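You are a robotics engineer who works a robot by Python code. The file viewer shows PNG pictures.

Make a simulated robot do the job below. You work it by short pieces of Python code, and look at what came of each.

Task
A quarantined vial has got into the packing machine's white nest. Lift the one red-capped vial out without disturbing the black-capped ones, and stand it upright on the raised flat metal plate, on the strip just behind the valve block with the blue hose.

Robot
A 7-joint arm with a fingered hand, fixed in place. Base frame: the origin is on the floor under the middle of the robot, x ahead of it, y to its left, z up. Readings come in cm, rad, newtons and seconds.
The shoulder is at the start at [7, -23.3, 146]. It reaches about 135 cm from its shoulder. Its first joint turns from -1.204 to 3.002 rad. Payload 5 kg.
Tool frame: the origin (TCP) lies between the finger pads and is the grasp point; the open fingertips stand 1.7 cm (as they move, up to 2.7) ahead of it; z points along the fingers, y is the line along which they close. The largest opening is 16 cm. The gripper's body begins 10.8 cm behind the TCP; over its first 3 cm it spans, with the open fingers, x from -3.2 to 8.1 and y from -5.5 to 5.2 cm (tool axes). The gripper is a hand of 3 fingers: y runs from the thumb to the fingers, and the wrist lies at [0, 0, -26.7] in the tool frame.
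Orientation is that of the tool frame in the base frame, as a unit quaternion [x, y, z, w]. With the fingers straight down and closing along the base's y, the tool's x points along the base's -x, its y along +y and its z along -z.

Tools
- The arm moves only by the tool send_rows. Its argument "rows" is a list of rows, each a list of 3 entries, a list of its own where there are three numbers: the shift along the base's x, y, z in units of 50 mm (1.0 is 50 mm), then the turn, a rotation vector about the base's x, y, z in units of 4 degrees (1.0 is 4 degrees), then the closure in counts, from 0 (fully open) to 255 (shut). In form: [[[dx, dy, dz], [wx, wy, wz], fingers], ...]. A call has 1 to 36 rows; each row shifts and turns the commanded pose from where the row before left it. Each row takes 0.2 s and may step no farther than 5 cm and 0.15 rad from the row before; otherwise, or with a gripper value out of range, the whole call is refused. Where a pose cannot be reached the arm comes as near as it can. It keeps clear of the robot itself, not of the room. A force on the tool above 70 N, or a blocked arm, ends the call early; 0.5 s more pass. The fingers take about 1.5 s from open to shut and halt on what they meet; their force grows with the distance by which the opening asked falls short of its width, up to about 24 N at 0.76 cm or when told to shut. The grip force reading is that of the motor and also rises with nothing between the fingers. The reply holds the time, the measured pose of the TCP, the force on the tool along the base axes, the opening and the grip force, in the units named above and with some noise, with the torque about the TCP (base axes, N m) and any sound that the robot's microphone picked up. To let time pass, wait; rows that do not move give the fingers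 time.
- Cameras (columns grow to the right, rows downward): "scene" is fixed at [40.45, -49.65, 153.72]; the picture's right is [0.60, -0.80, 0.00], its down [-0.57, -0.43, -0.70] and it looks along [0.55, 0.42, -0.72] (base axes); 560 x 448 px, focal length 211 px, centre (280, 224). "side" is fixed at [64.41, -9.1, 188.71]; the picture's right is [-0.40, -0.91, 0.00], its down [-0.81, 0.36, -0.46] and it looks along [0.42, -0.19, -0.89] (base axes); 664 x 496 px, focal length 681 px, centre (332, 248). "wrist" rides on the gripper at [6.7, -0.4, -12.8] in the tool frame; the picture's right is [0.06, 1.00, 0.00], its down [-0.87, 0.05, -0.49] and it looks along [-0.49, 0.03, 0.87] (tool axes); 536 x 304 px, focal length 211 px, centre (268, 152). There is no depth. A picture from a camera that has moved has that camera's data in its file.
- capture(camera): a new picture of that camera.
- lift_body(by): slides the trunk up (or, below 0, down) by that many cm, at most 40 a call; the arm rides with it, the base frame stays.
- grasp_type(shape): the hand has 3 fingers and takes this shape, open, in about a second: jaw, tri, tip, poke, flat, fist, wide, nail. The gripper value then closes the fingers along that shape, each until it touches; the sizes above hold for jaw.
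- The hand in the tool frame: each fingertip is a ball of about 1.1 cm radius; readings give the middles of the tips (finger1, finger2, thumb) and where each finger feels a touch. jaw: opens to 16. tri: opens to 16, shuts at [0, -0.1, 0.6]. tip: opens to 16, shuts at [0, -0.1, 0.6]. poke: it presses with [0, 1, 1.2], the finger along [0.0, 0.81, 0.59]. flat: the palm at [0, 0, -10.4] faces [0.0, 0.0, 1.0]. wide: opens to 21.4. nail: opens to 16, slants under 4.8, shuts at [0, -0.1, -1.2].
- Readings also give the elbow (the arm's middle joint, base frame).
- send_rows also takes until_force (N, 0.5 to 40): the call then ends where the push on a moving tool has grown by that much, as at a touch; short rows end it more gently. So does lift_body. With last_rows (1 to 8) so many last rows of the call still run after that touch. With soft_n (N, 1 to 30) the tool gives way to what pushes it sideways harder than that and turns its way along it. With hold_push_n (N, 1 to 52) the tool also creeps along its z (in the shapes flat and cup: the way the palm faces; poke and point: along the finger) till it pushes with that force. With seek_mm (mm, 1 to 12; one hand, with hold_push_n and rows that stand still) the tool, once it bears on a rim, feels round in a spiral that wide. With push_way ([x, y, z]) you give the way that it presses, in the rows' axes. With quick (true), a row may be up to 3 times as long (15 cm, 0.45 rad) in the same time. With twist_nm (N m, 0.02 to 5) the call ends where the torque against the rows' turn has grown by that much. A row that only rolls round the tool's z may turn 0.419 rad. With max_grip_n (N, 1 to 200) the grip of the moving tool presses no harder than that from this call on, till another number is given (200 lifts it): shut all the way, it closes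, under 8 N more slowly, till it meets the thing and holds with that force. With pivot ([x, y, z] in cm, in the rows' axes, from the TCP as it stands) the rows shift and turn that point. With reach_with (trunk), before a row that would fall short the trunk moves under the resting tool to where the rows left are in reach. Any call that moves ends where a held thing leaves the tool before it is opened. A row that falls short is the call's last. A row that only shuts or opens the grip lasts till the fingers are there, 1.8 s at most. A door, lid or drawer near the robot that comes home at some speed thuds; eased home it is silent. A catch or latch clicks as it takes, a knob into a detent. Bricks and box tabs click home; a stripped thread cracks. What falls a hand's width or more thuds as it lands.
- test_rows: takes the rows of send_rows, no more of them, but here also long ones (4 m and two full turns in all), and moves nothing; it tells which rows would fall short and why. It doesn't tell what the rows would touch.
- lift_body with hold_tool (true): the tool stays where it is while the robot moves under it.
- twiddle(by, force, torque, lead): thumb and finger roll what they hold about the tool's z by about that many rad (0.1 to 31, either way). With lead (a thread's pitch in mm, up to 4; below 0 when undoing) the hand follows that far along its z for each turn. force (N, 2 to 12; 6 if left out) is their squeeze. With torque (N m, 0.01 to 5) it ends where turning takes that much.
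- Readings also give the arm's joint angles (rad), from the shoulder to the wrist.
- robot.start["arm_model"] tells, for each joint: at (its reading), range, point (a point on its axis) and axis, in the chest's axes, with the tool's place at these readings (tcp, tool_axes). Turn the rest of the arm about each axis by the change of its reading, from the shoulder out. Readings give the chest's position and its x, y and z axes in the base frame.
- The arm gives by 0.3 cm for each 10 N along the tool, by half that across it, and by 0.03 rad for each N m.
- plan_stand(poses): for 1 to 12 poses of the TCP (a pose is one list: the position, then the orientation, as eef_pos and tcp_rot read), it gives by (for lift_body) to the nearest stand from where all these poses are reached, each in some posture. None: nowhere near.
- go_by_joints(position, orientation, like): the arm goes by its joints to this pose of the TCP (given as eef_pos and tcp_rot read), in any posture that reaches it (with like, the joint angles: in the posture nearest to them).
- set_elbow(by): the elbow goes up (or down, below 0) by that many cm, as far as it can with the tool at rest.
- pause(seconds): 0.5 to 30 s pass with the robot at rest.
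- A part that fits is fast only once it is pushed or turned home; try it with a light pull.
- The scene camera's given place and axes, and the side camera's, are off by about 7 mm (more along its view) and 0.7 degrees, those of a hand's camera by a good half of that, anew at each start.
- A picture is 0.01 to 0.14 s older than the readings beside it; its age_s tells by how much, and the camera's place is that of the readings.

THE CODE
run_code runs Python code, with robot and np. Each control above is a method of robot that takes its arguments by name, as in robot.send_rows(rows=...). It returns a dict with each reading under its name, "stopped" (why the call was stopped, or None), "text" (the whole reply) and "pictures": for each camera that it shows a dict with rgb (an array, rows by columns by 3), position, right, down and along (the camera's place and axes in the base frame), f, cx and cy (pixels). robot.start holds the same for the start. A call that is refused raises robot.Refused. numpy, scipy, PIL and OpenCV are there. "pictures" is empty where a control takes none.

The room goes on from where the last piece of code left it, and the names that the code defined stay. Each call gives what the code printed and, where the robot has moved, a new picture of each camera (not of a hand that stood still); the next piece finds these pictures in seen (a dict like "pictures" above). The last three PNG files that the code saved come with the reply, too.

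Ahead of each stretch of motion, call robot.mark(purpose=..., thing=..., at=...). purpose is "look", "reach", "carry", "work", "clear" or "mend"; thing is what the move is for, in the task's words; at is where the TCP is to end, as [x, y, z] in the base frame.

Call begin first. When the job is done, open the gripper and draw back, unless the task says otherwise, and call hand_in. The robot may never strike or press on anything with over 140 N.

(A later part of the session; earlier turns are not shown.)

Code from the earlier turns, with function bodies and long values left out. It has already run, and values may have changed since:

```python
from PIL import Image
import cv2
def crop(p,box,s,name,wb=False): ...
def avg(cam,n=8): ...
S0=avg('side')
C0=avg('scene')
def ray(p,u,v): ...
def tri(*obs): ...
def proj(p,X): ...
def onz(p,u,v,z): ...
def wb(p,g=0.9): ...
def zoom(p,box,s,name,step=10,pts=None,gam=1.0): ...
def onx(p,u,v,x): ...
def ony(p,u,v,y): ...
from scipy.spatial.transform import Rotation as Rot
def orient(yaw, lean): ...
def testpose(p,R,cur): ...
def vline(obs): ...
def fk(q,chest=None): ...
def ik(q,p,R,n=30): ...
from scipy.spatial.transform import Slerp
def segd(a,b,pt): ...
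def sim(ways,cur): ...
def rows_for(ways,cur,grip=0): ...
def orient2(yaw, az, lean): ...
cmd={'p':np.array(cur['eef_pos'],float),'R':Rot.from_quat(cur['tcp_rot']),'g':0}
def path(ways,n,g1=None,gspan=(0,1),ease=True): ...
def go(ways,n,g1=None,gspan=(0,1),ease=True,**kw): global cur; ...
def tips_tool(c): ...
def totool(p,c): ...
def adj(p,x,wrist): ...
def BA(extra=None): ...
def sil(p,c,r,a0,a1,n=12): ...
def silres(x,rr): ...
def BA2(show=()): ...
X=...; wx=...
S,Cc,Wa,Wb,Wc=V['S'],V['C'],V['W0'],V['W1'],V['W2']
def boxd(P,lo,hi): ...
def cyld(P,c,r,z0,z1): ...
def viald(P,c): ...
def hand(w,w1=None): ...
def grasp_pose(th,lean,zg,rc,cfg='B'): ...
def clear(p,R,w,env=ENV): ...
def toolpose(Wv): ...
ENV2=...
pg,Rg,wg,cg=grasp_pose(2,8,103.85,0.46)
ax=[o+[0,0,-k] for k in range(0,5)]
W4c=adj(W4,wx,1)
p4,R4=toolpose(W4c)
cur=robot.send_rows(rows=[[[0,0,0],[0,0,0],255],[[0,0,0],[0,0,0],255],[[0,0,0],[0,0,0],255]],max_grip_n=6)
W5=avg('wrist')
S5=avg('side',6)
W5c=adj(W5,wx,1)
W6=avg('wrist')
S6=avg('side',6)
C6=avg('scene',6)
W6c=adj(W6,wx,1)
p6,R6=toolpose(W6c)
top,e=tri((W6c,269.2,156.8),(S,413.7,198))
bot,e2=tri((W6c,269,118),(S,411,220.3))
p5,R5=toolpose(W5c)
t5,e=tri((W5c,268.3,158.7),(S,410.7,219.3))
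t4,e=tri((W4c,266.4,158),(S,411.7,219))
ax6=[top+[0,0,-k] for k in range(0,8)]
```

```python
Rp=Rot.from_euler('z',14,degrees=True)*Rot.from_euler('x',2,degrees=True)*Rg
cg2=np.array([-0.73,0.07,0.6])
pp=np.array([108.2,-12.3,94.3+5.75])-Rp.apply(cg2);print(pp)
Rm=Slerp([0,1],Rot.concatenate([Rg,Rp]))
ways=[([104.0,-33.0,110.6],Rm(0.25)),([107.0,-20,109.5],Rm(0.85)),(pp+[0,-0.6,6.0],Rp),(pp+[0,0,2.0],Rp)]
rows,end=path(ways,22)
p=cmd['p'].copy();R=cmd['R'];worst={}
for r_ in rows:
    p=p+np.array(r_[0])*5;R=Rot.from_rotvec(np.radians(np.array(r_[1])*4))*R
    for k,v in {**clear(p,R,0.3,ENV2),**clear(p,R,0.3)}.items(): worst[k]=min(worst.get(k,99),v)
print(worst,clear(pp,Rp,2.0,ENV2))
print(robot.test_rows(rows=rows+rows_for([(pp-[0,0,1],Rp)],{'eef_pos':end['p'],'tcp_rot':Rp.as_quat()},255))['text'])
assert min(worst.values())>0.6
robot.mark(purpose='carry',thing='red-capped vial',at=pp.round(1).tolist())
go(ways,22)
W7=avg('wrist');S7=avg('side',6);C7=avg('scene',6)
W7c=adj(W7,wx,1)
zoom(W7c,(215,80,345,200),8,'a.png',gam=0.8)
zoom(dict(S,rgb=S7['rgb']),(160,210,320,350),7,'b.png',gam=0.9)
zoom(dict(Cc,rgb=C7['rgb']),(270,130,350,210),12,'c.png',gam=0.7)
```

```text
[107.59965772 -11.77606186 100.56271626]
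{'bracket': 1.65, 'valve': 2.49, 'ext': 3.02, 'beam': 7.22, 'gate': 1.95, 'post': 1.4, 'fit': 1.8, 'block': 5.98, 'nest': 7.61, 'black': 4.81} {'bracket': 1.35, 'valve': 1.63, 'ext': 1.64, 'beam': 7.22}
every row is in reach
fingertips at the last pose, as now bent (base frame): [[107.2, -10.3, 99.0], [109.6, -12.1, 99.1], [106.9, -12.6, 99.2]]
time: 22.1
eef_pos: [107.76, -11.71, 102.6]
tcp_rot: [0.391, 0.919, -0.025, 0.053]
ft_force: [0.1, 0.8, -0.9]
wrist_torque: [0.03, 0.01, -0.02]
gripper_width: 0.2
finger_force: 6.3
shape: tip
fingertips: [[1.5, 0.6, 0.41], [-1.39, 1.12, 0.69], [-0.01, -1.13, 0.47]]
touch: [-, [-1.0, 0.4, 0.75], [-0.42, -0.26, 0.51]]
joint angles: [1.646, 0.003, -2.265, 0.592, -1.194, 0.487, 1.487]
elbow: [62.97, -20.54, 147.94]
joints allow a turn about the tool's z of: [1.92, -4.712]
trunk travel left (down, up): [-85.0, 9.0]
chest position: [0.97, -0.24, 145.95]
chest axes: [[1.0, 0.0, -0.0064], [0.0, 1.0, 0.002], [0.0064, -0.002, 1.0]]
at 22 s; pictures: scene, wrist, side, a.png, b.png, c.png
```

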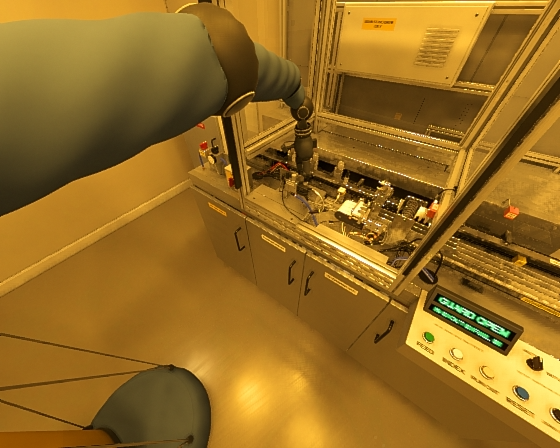

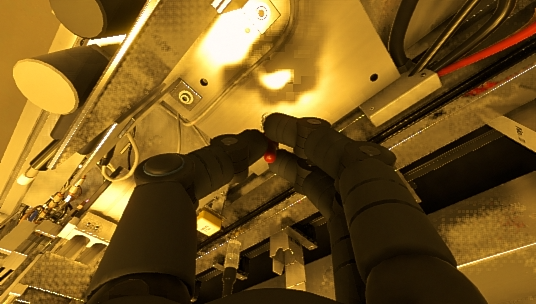

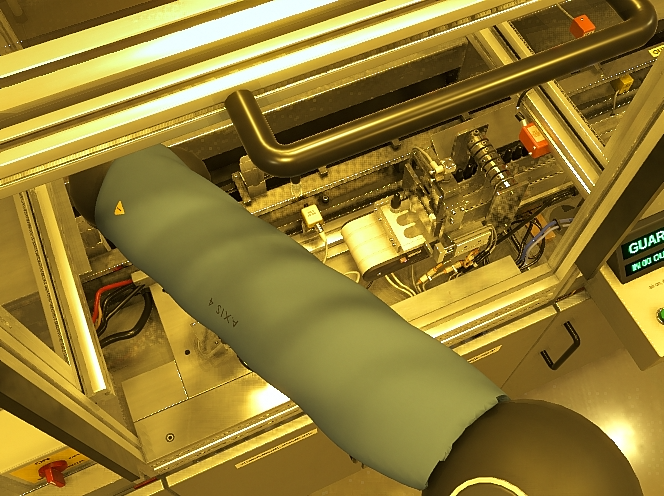

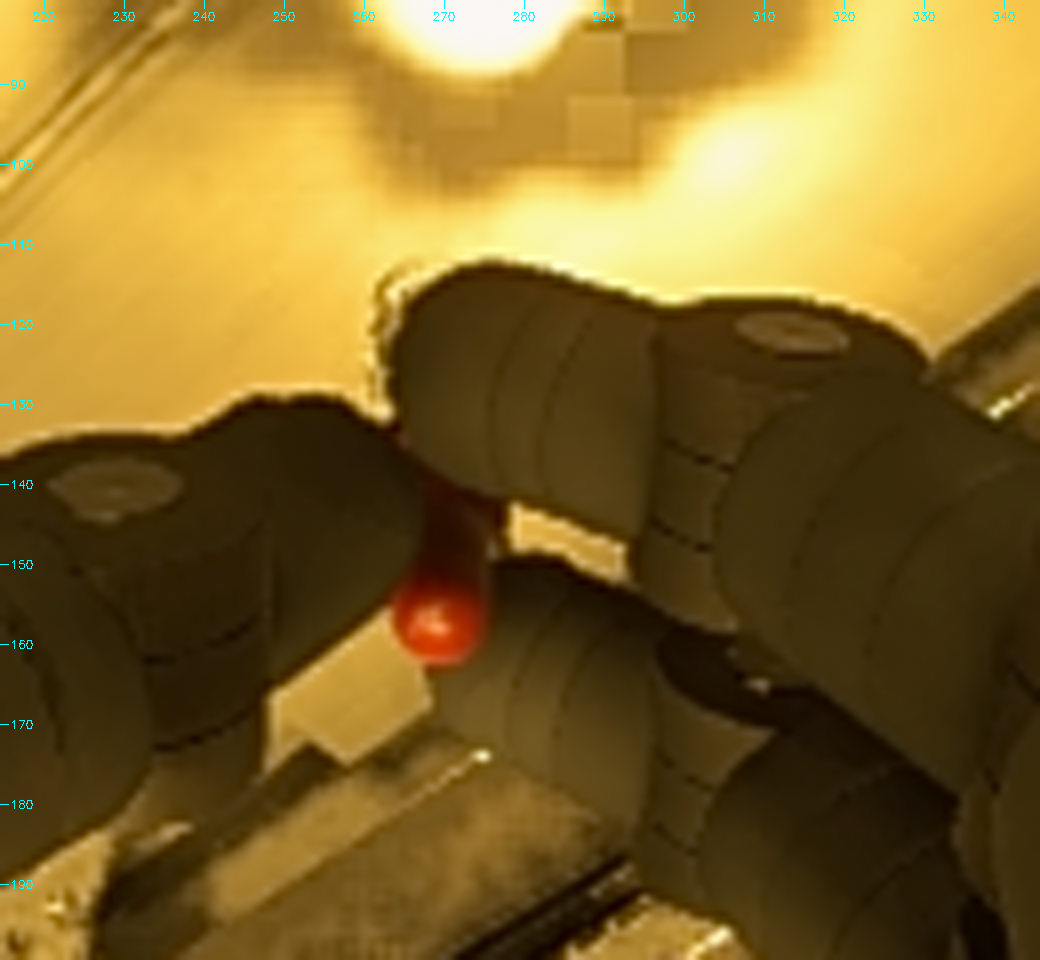

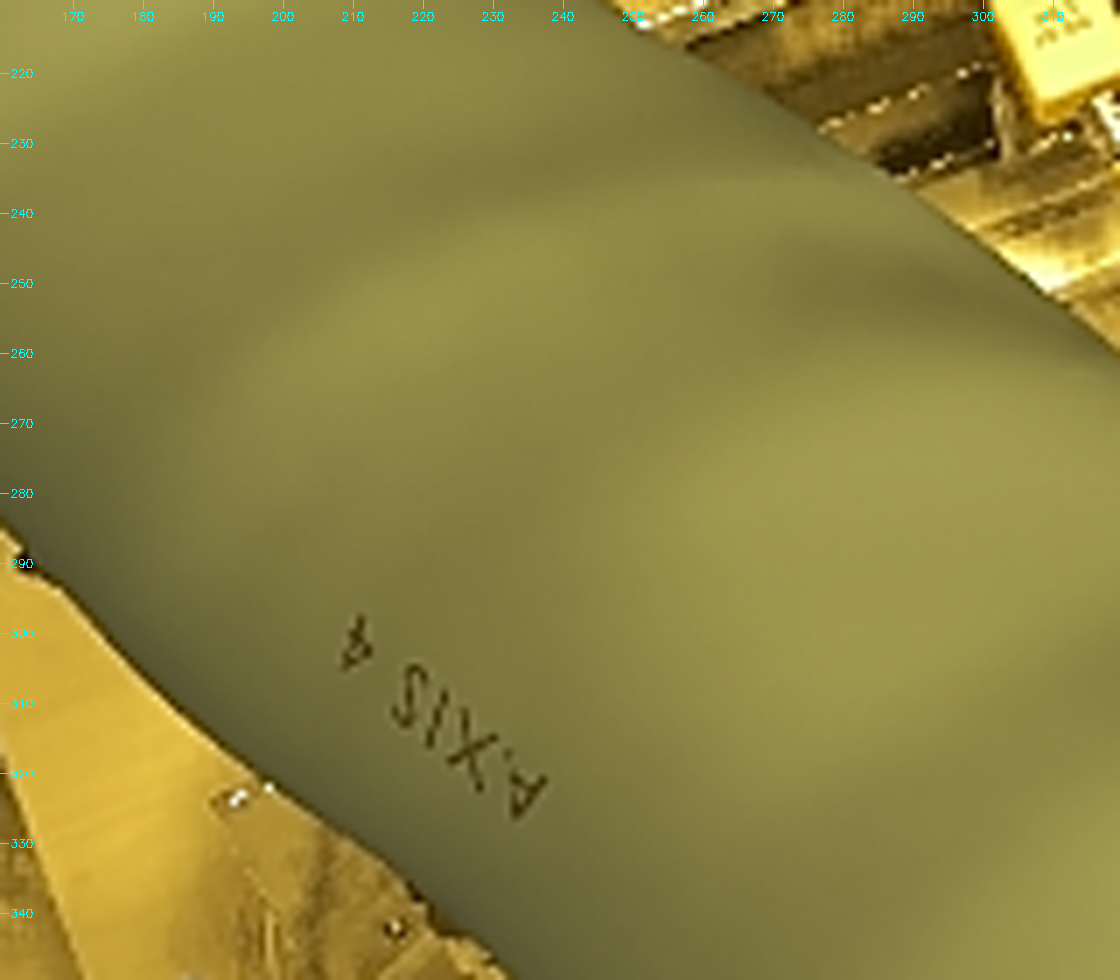

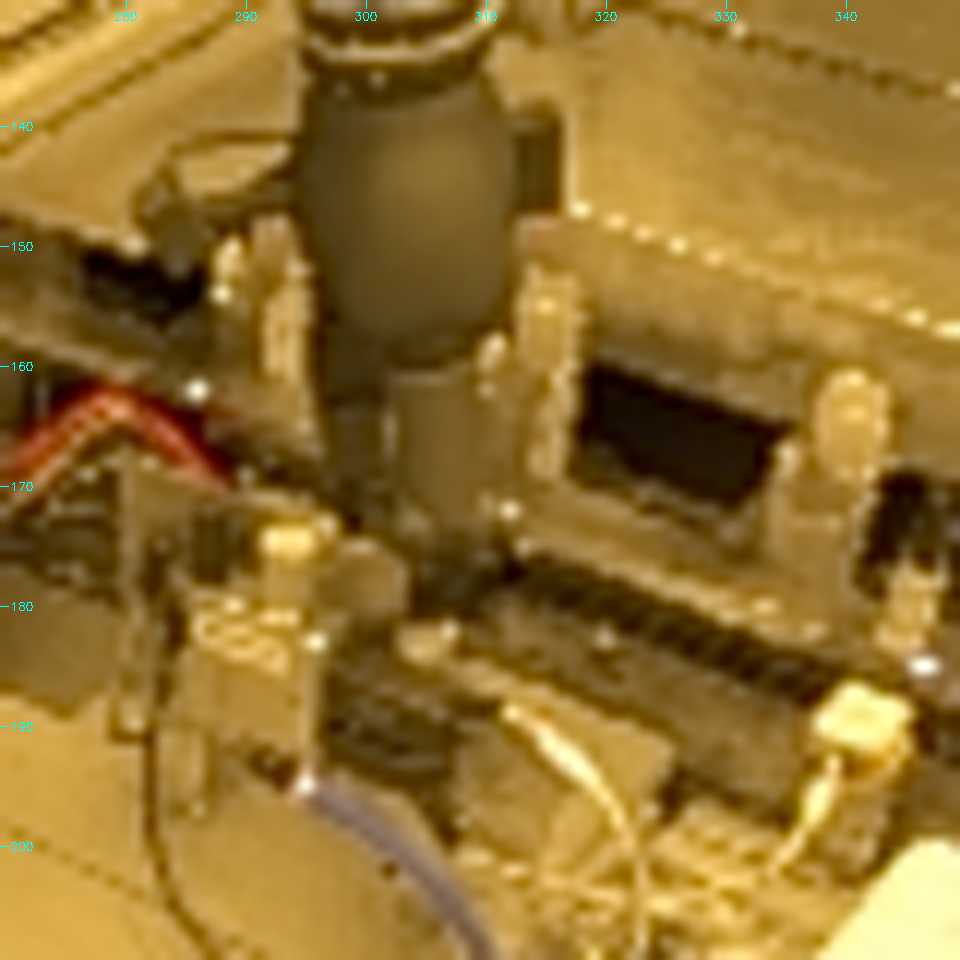

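```python
p7,R7=toolpose(W7c);print(p7)
print('hBL pred',proj(W7c,X['hBL']),'tri',tri((W7c,373.8,77.5),(S,164.3,289.5),(Wa,230,219.2)))
print('plate feats',[onz(W7c,u,v,94.15) for u,v in [(373.8,77.5),(204,82),(186,97),(262,13)]])
spot=np.r_[(p7+R7.apply(cg2))[:2],94.15];print('spot',spot)
zoom(W7c,(0,0,536,230),3,'a.png',gam=0.9,step=20,pts=[spot,X['hBL'],X['holeBR'],X['cornBR'],X['knob']])
a=np.hstack([S0['rgb'][180:255,375:440],S7['rgb'][180:255,375:440]]);Image.fromarray(cv2.resize(a,None,fx=9,fy=9,interpolation=cv2.INTER_CUBIC)).save('b.png')
```

```text
[107.72996924 -11.7052792  102.48753168]
hBL pred [373.84926415  76.74501405] tri (array([112.88,  -2.42,  93.8 ]), [0.03, 0.03, 0.01])
plate feats [array([112.71,  -2.5 ,  94.15]), array([101.89, -14.99,  94.15]), array([101.59, -17.6 ,  94.15]), array([101.62,  -6.87,  94.15])]
spot [108.33002998 -12.2299515   94.15      ]
at 22 s; pictures: a.png, b.png
```

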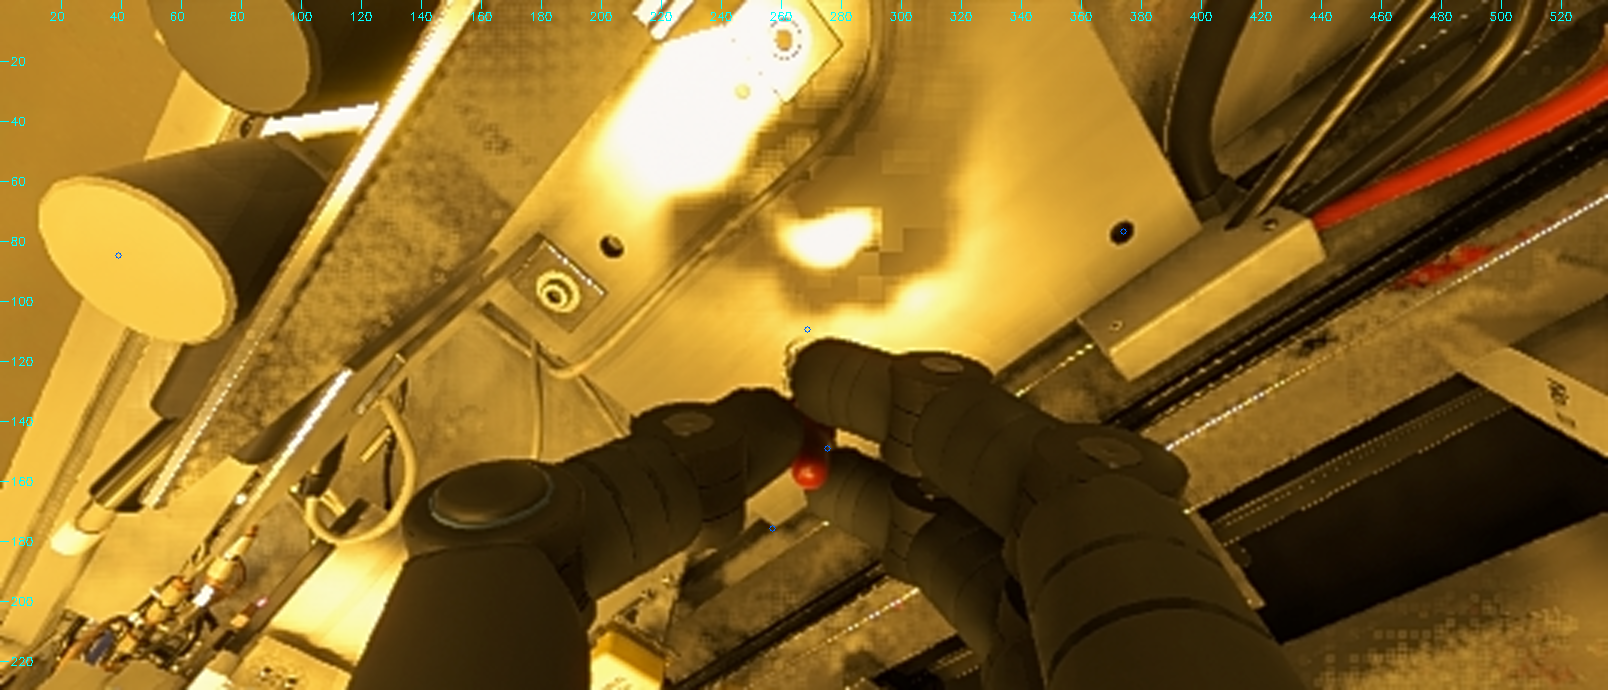

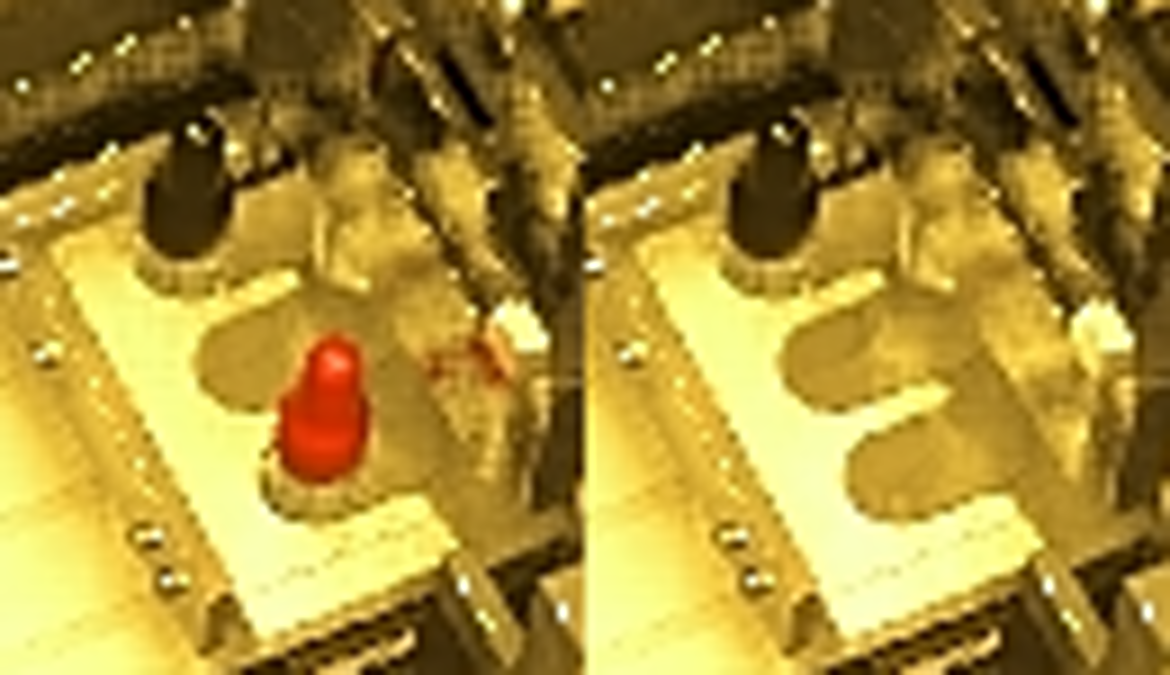

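```python
dz=[0.25,0.35,0.3,0.2]+[0.09]*26
rows=[[[0,0,-d/5],[0,0,0],255] for d in dz]
cur=robot.send_rows(rows=rows,until_force=1.5);print(cur['text'])
cmd.update(p=np.array(cur['eef_pos'],float))
W8=avg('wrist');W8c=adj(W8,wx,1);print(toolpose(W8c)[0])
p8,R8=toolpose(W8c);spot=np.r_[(p8+R8.apply(cg2))[:2],94.0]
zoom(W8c,(215,80,345,200),8,'a.png',gam=0.9,pts=[spot])
```

```text
time: 27.4
eef_pos: [107.87, -11.64, 99.99]
tcp_rot: [0.391, 0.919, -0.024, 0.053]
ft_force: [-0.1, -0.6, -0.2]
wrist_torque: [-0.03, -0.02, 0.02]
gripper_width: 0.19
finger_force: 6.4
shape: tip
fingertips: [[1.5, 0.6, 0.41], [-1.39, 1.12, 0.69], [-0.01, -1.13, 0.47]]
touch: [-, [-0.99, 0.28, 0.65], [-0.34, -0.24, 0.42]]
joint angles: [1.611, -0.009, -2.271, 0.555, -1.178, 0.48, 1.478]
elbow: [63.21, -20.04, 145.99]
joints allow a turn about the tool's z of: [1.745, -4.712]
trunk travel left (down, up): [-85.1, 8.9]
chest position: [0.97, -0.24, 145.95]
chest axes: [[1.0, 0.0, -0.0063], [0.0, 1.0, 0.002], [0.0063, -0.002, 1.0]]
stopped in row 24: the force on the tool changed by as much as was asked; the commanded pose now lies on the row's line, as far along as the tool got
[107.87144127 -11.74453073 100.01761234]
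at 27 s; pictures: scene, wrist, side, a.png
```

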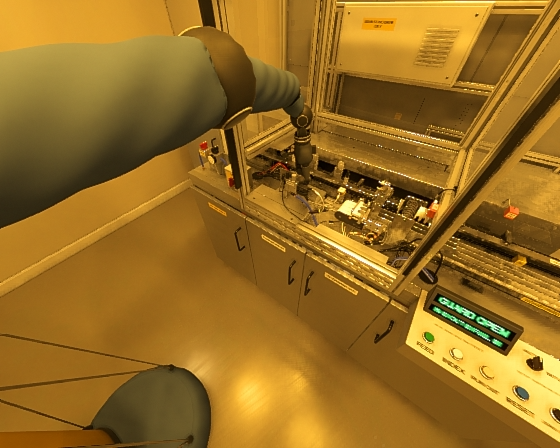

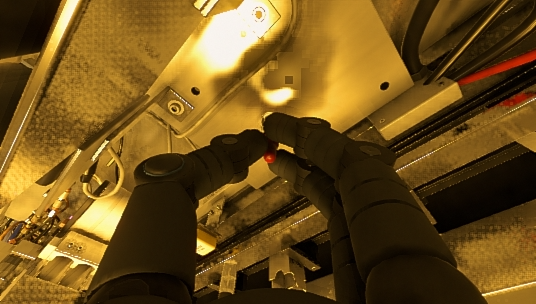

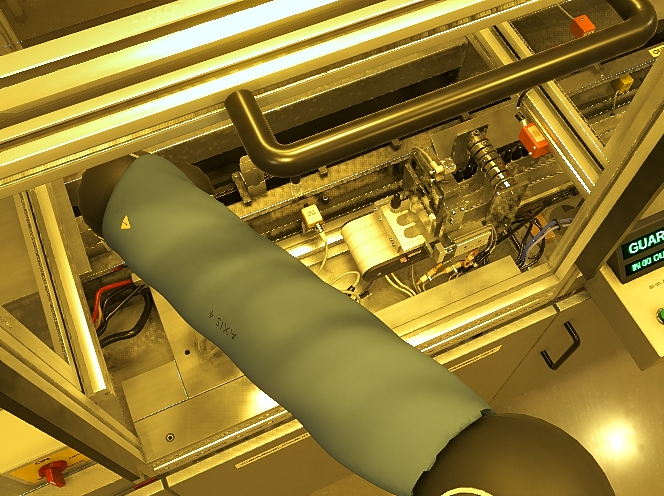

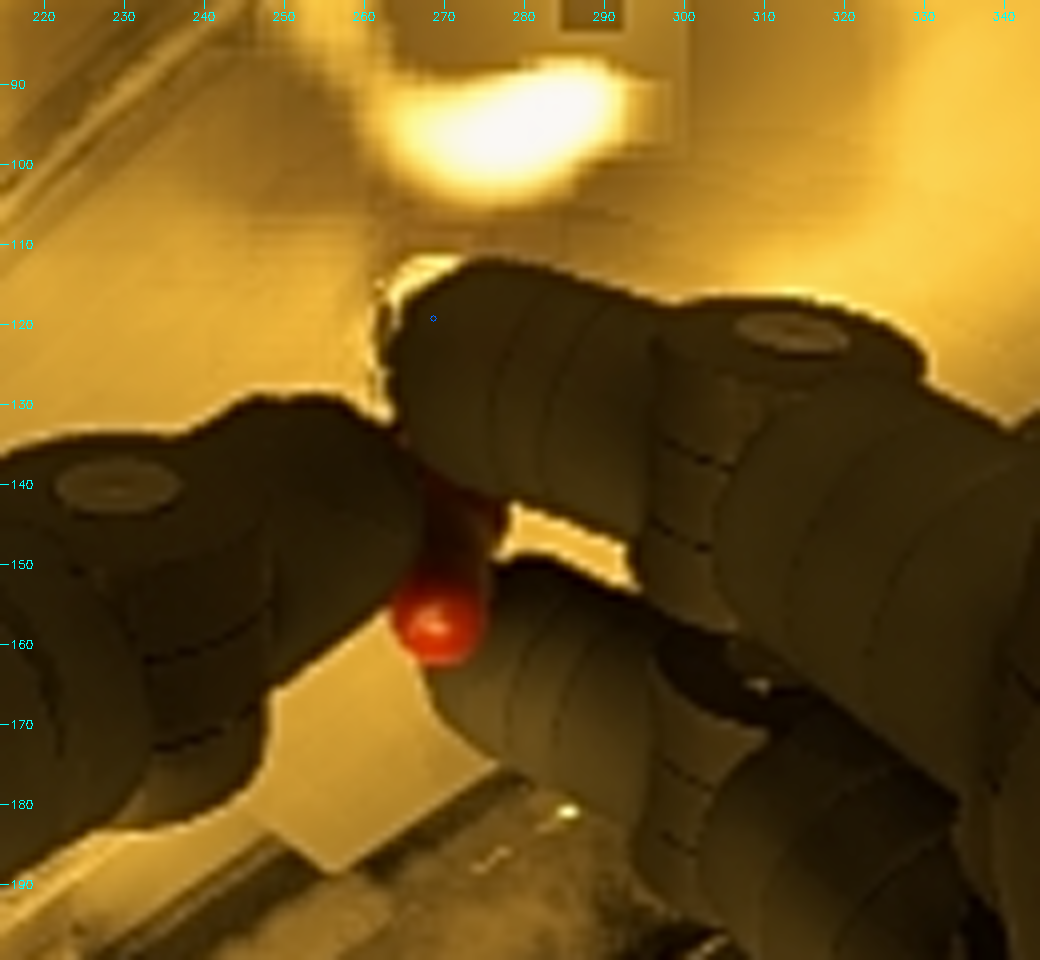

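```python
robot.mark(purpose='clear',thing='red-capped vial',at=[107.7,-11.6,107.0])
cur=robot.send_rows(rows=[[[0,0,0],[0,0,0],g] for g in (246,238,230,222)]);cmd['g']=222
print(cur['text'])
W9=avg('wrist',4);W9c=adj(W9,wx,1)
zoom(W9c,(215,80,345,200),8,'a.png',gam=0.8,pts=[spot+[0,0,k] for k in range(7)])
if 'touch' not in cur or all(not isinstance(t,(list,tuple,np.ndarray)) for t in cur['touch']):
    go([(cmd['p']+[0,0,7],cmd['R'])],8)
    W10=avg('wrist',6);W10c=adj(W10,wx,1)
    zoom(W10c,(215,50,345,170),8,'b.png',gam=0.8,pts=[spot+[0,0,k] for k in range(7)])
```

```text
time: 29.7
eef_pos: [107.81, -11.73, 100.04]
tcp_rot: [0.391, 0.919, -0.024, 0.054]
ft_force: [-0.1, 0.7, 0.3]
mean force: [-0.13, 0.1, 0.02]
wrist_torque: [0.0, 0.03, -0.02]
gripper_width: 2.12
finger_force: 0.0
shape: tip
fingertips: [[1.46, 1.99, 0.68], [-1.53, 2.06, 0.56], [0.04, -2.15, 0.44]]
joint angles: [1.613, -0.002, -2.264, 0.565, -1.176, 0.473, 1.482]
elbow: [63.43, -20.25, 145.91]
joints allow a turn about the tool's z of: [1.92, -4.712]
trunk travel left (down, up): [-85.1, 8.9]
chest position: [0.95, -0.23, 145.95]
chest axes: [[1.0, 0.0, -0.0063], [0.0, 1.0, 0.0019], [0.0063, -0.0019, 1.0]]
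time: 31.8
eef_pos: [107.63, -11.68, 107.03]
tcp_rot: [0.39, 0.919, -0.024, 0.053]
ft_force: [-0.4, -0.1, 0.4]
wrist_torque: [0.03, -0.02, -0.03]
gripper_width: 2.12
finger_force: 0.0
shape: tip
fingertips: [[1.46, 1.99, 0.68], [-1.53, 2.06, 0.56], [0.04, -2.15, 0.44]]
joint angles: [1.693, 0.021, -2.227, 0.623, -1.246, 0.473, 1.468]
elbow: [63.29, -21.51, 150.38]
joints allow a turn about the tool's z of: [1.745, -4.712]
trunk travel left (down, up): [-85.1, 8.9]
chest position: [0.94, -0.24, 145.95]
chest axes: [[1.0, 0.0, -0.0062], [0.0, 1.0, 0.002], [0.0062, -0.002, 1.0]]
at 32 s; pictures: scene, wrist, side, a.png, b.png
```

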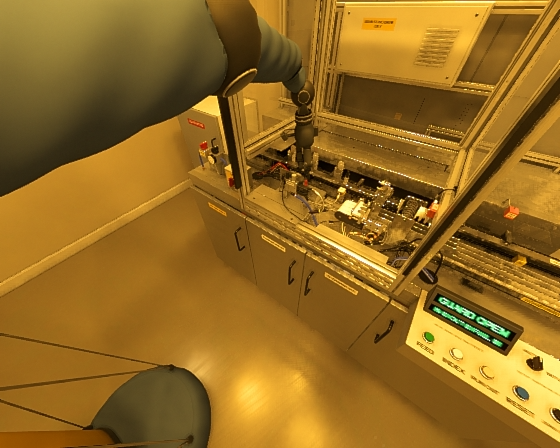

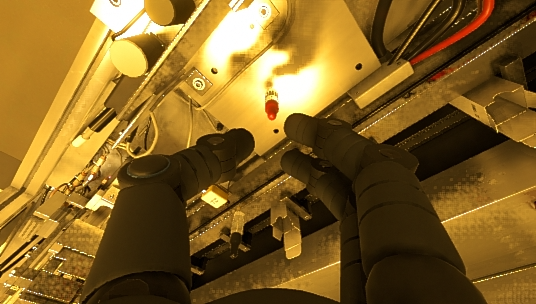

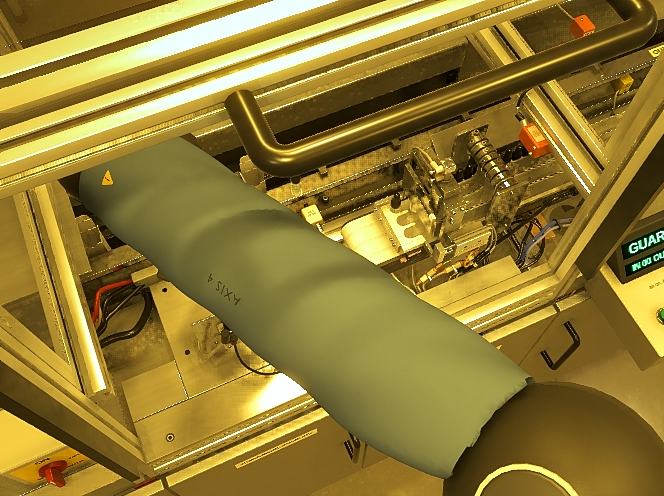

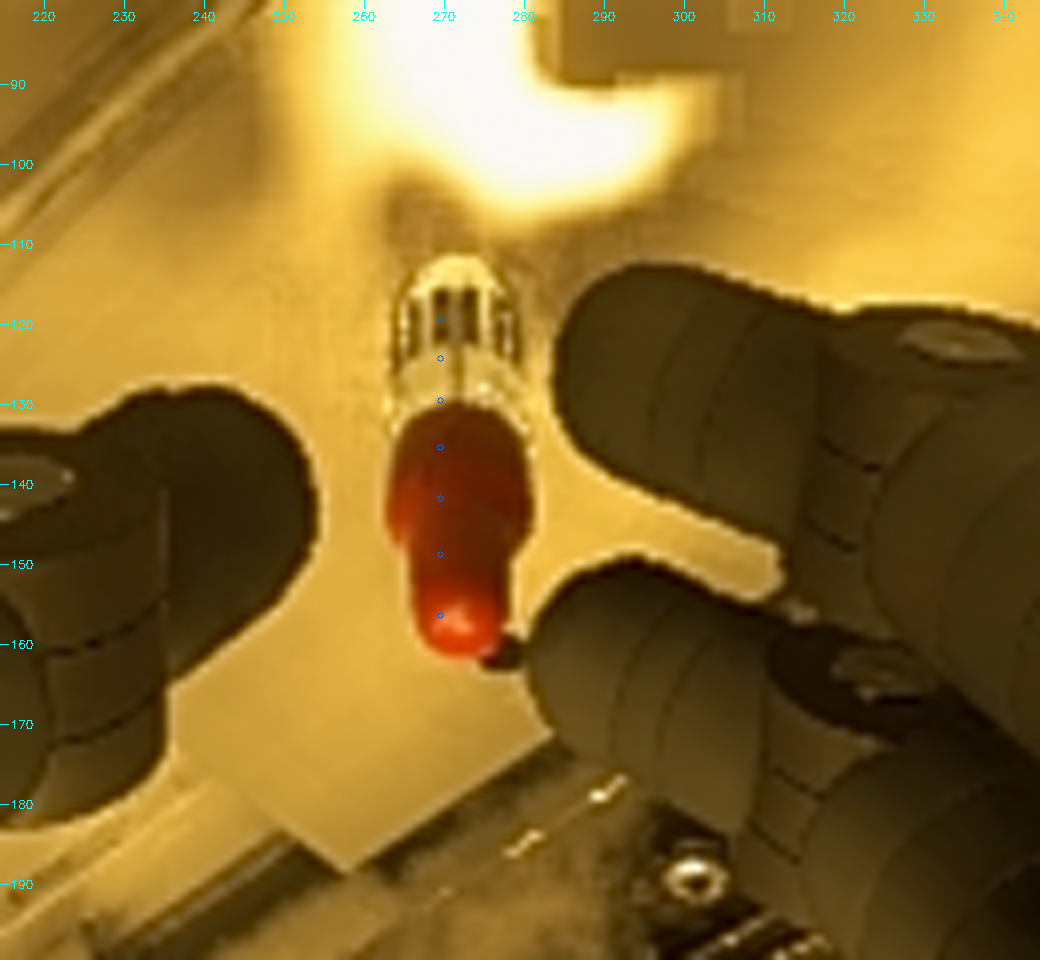

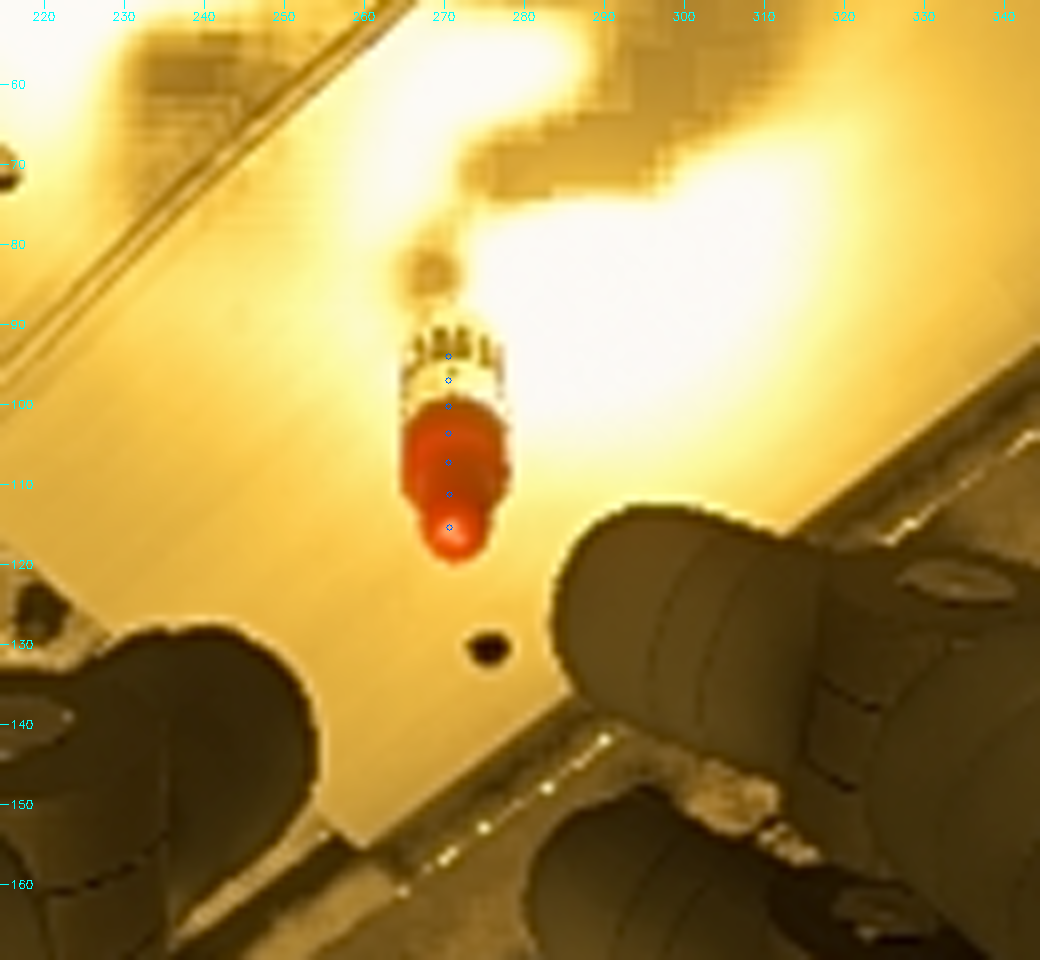

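```python
Rb=cmd['R']
ways=[([106.5,-14.5,112.0],Rb),([98,-23,113.8],Rb),([76,-30,116],Rb)]
sim(ways,cur)
rows,end=path(ways,20,0,(0.5,1.0))
p=cmd['p'].copy();worst={}
for r_ in rows:
    p=p+np.array(r_[0])*5
    for k,v in {**clear(p,Rb,min(16*(1-r_[2]/255),6),ENV2),**clear(p,Rb,min(16*(1-r_[2]/255),6))}.items(): worst[k]=min(worst.get(k,99),v)
print(worst);assert min(worst.values())>1.5
robot.mark(purpose='clear',thing='red-capped vial',at=[76,-30,116])
go(ways,20,g1=0,gspan=(0.5,1.0))
S11=avg('side',6);C11=avg('scene',6)
zoom(dict(S,rgb=S11['rgb']),(140,210,340,380),6,'a.png',pts=[spot+[0,0,k] for k in (0,3,6)])
a=np.hstack([S0['rgb'][130:260,270:470],S11['rgb'][130:260,270:470]]);Image.fromarray(cv2.resize(a,None,fx=4,fy=4,interpolation=cv2.INTER_CUBIC)).save('b.png')
a=np.hstack([C0['rgb'][150:240,270:400],C11['rgb'][150:240,270:400]]);Image.fromarray(cv2.resize(a,None,fx=6,fy=6,interpolation=cv2.INTER_CUBIC)).save('c.png')
```

```text
[106.5 -14.5 112. ] q [ 1.76  0.08 -2.21  0.7  -1.28  0.47  1.45] e 0.0 elbow [ 63. -25. 154.] j5 [101.  -8. 146.] dist handle/door [13.2 10.3]
[ 98.  -23.  113.8] q [ 1.86  0.38 -2.12  1.19 -1.27  0.3   1.6 ] e 0.0 elbow [ 59. -41. 159.] j5 [ 93. -18. 149.] dist handle/door [10.7  8.3]
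[ 76 -30 116] q [ 2.01  0.75 -2.09  1.88 -1.32  0.13  1.88] e 0.0 elbow [ 47. -59. 163.] j5 [ 72. -26. 152.] dist handle/door [10.7  8.5]
{'bracket': 3.56, 'valve': 3.89, 'ext': 5.88, 'beam': 7.5, 'gate': 15.91, 'post': 15.46, 'fit': 15.73, 'block': 15.81, 'nest': 13.08, 'black': 17.91}
time: 36.9
eef_pos: [75.83, -30.14, 115.98]
tcp_rot: [0.391, 0.918, -0.025, 0.053]
ft_force: [0.3, -1.0, -1.1]
wrist_torque: [0.02, 0.07, 0.01]
gripper_width: 15.9
finger_force: 0.1
shape: tip
fingertips: [[1.45, 9.05, 0.61], [-1.52, 9.08, 0.66], [-0.04, -9.24, 0.38]]
joint angles: [2.025, 0.742, -2.098, 1.894, -1.314, 0.131, 1.899]
elbow: [47.16, -58.68, 163.57]
joints allow a turn about the tool's z of: [1.047, -4.887]
trunk travel left (down, up): [-85.1, 8.9]
chest position: [0.7, -0.66, 145.95]
chest axes: [[1.0, -0.0001, -0.0045], [0.0001, 1.0, 0.0043], [0.0045, -0.0043, 1.0]]
at 37 s; pictures: scene, wrist, side, a.png, b.png, c.png
```

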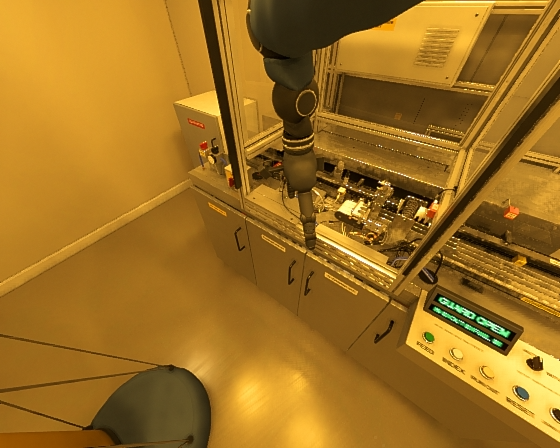

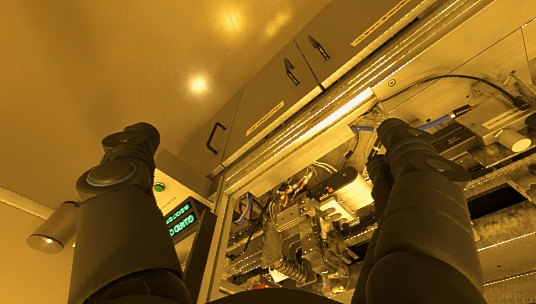

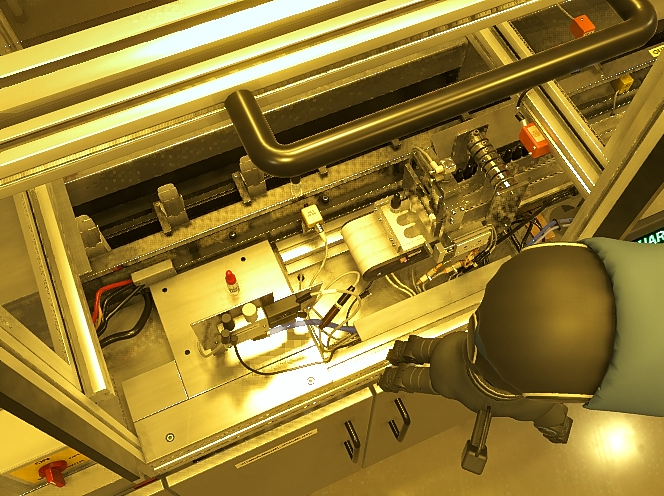

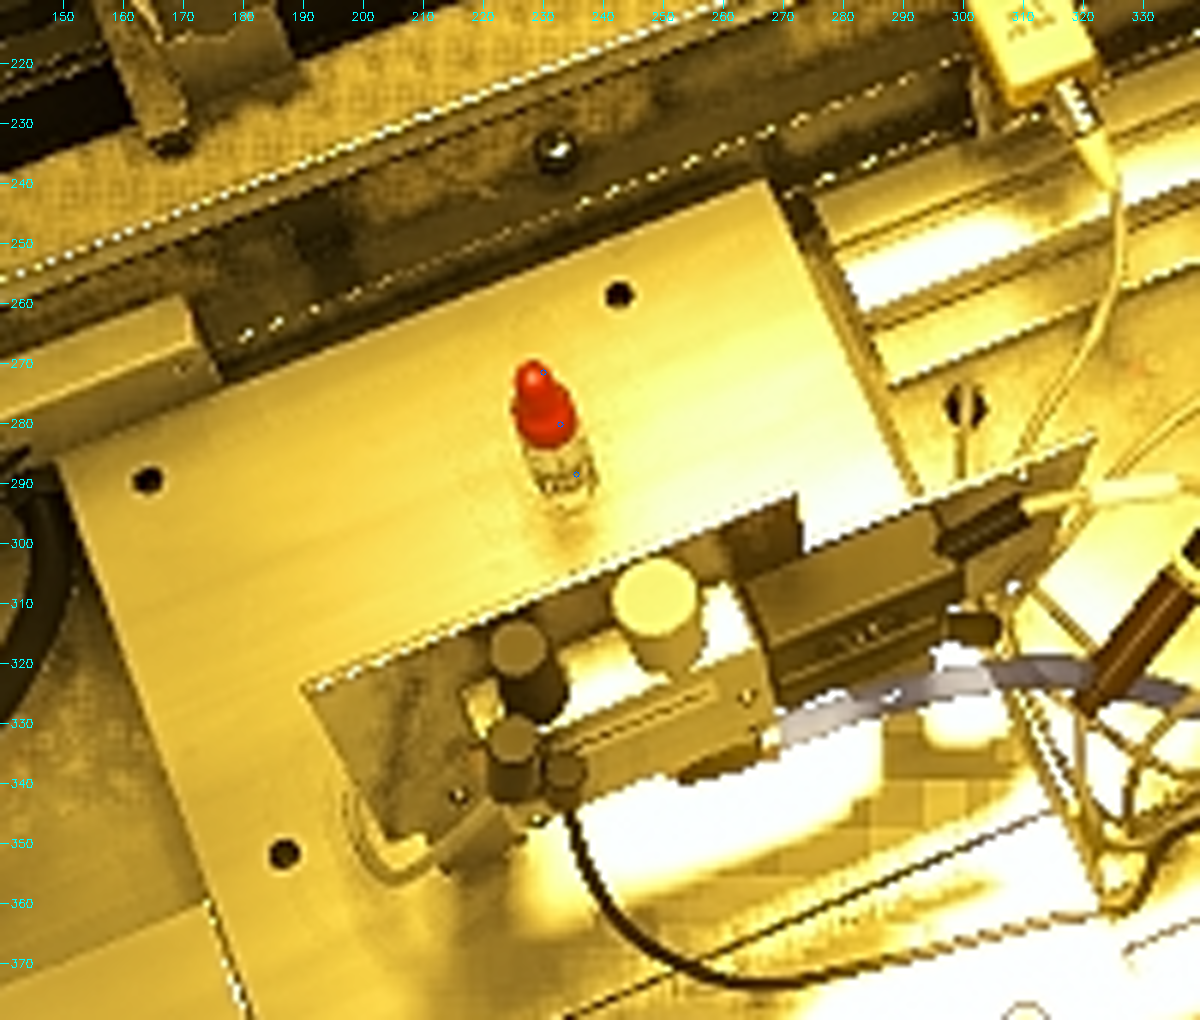

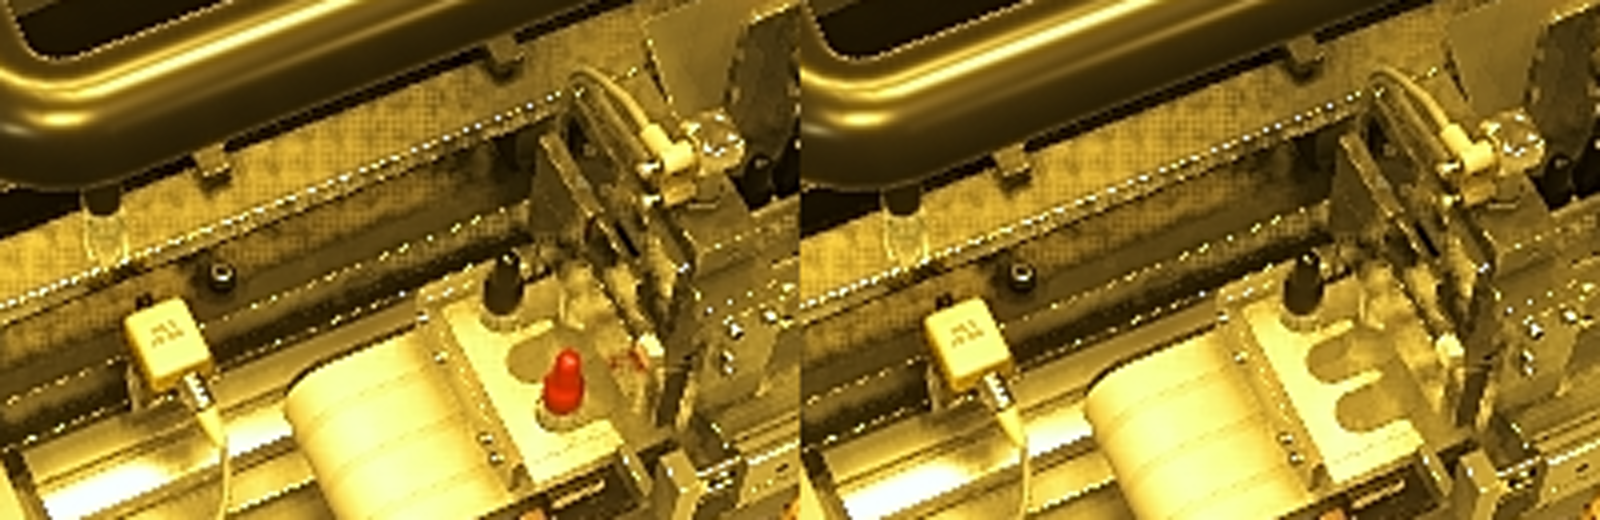

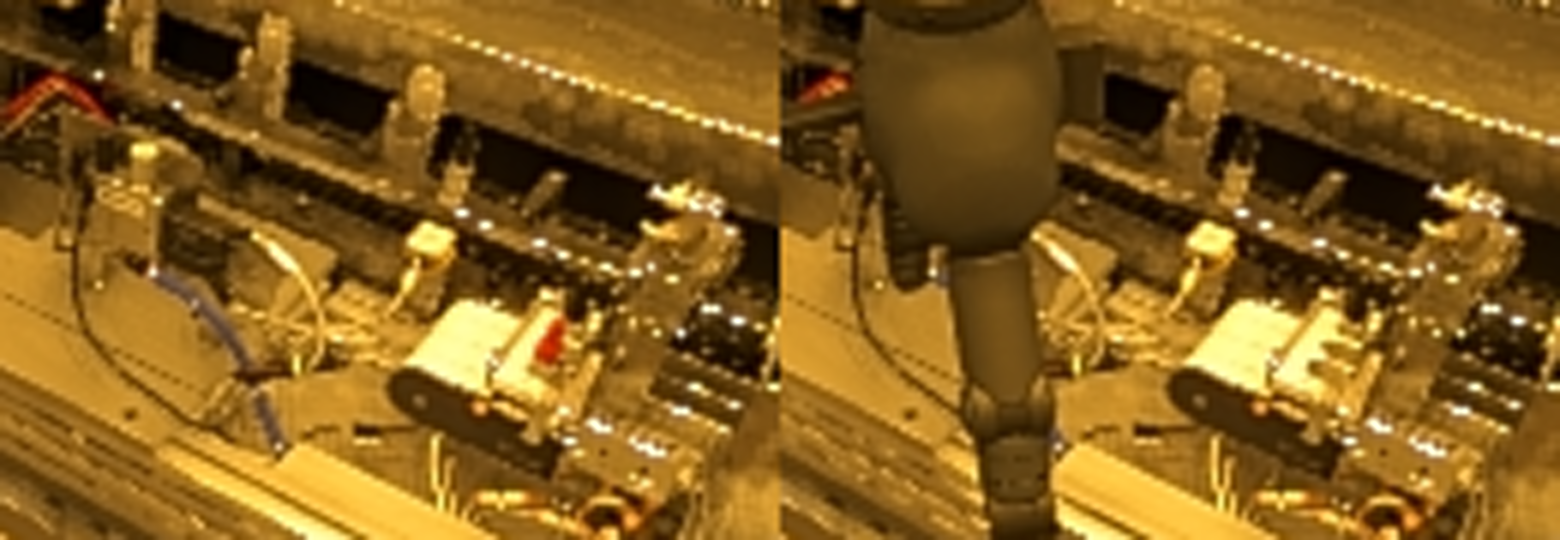

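Request:
hand_in()

```text
Handed in.
```

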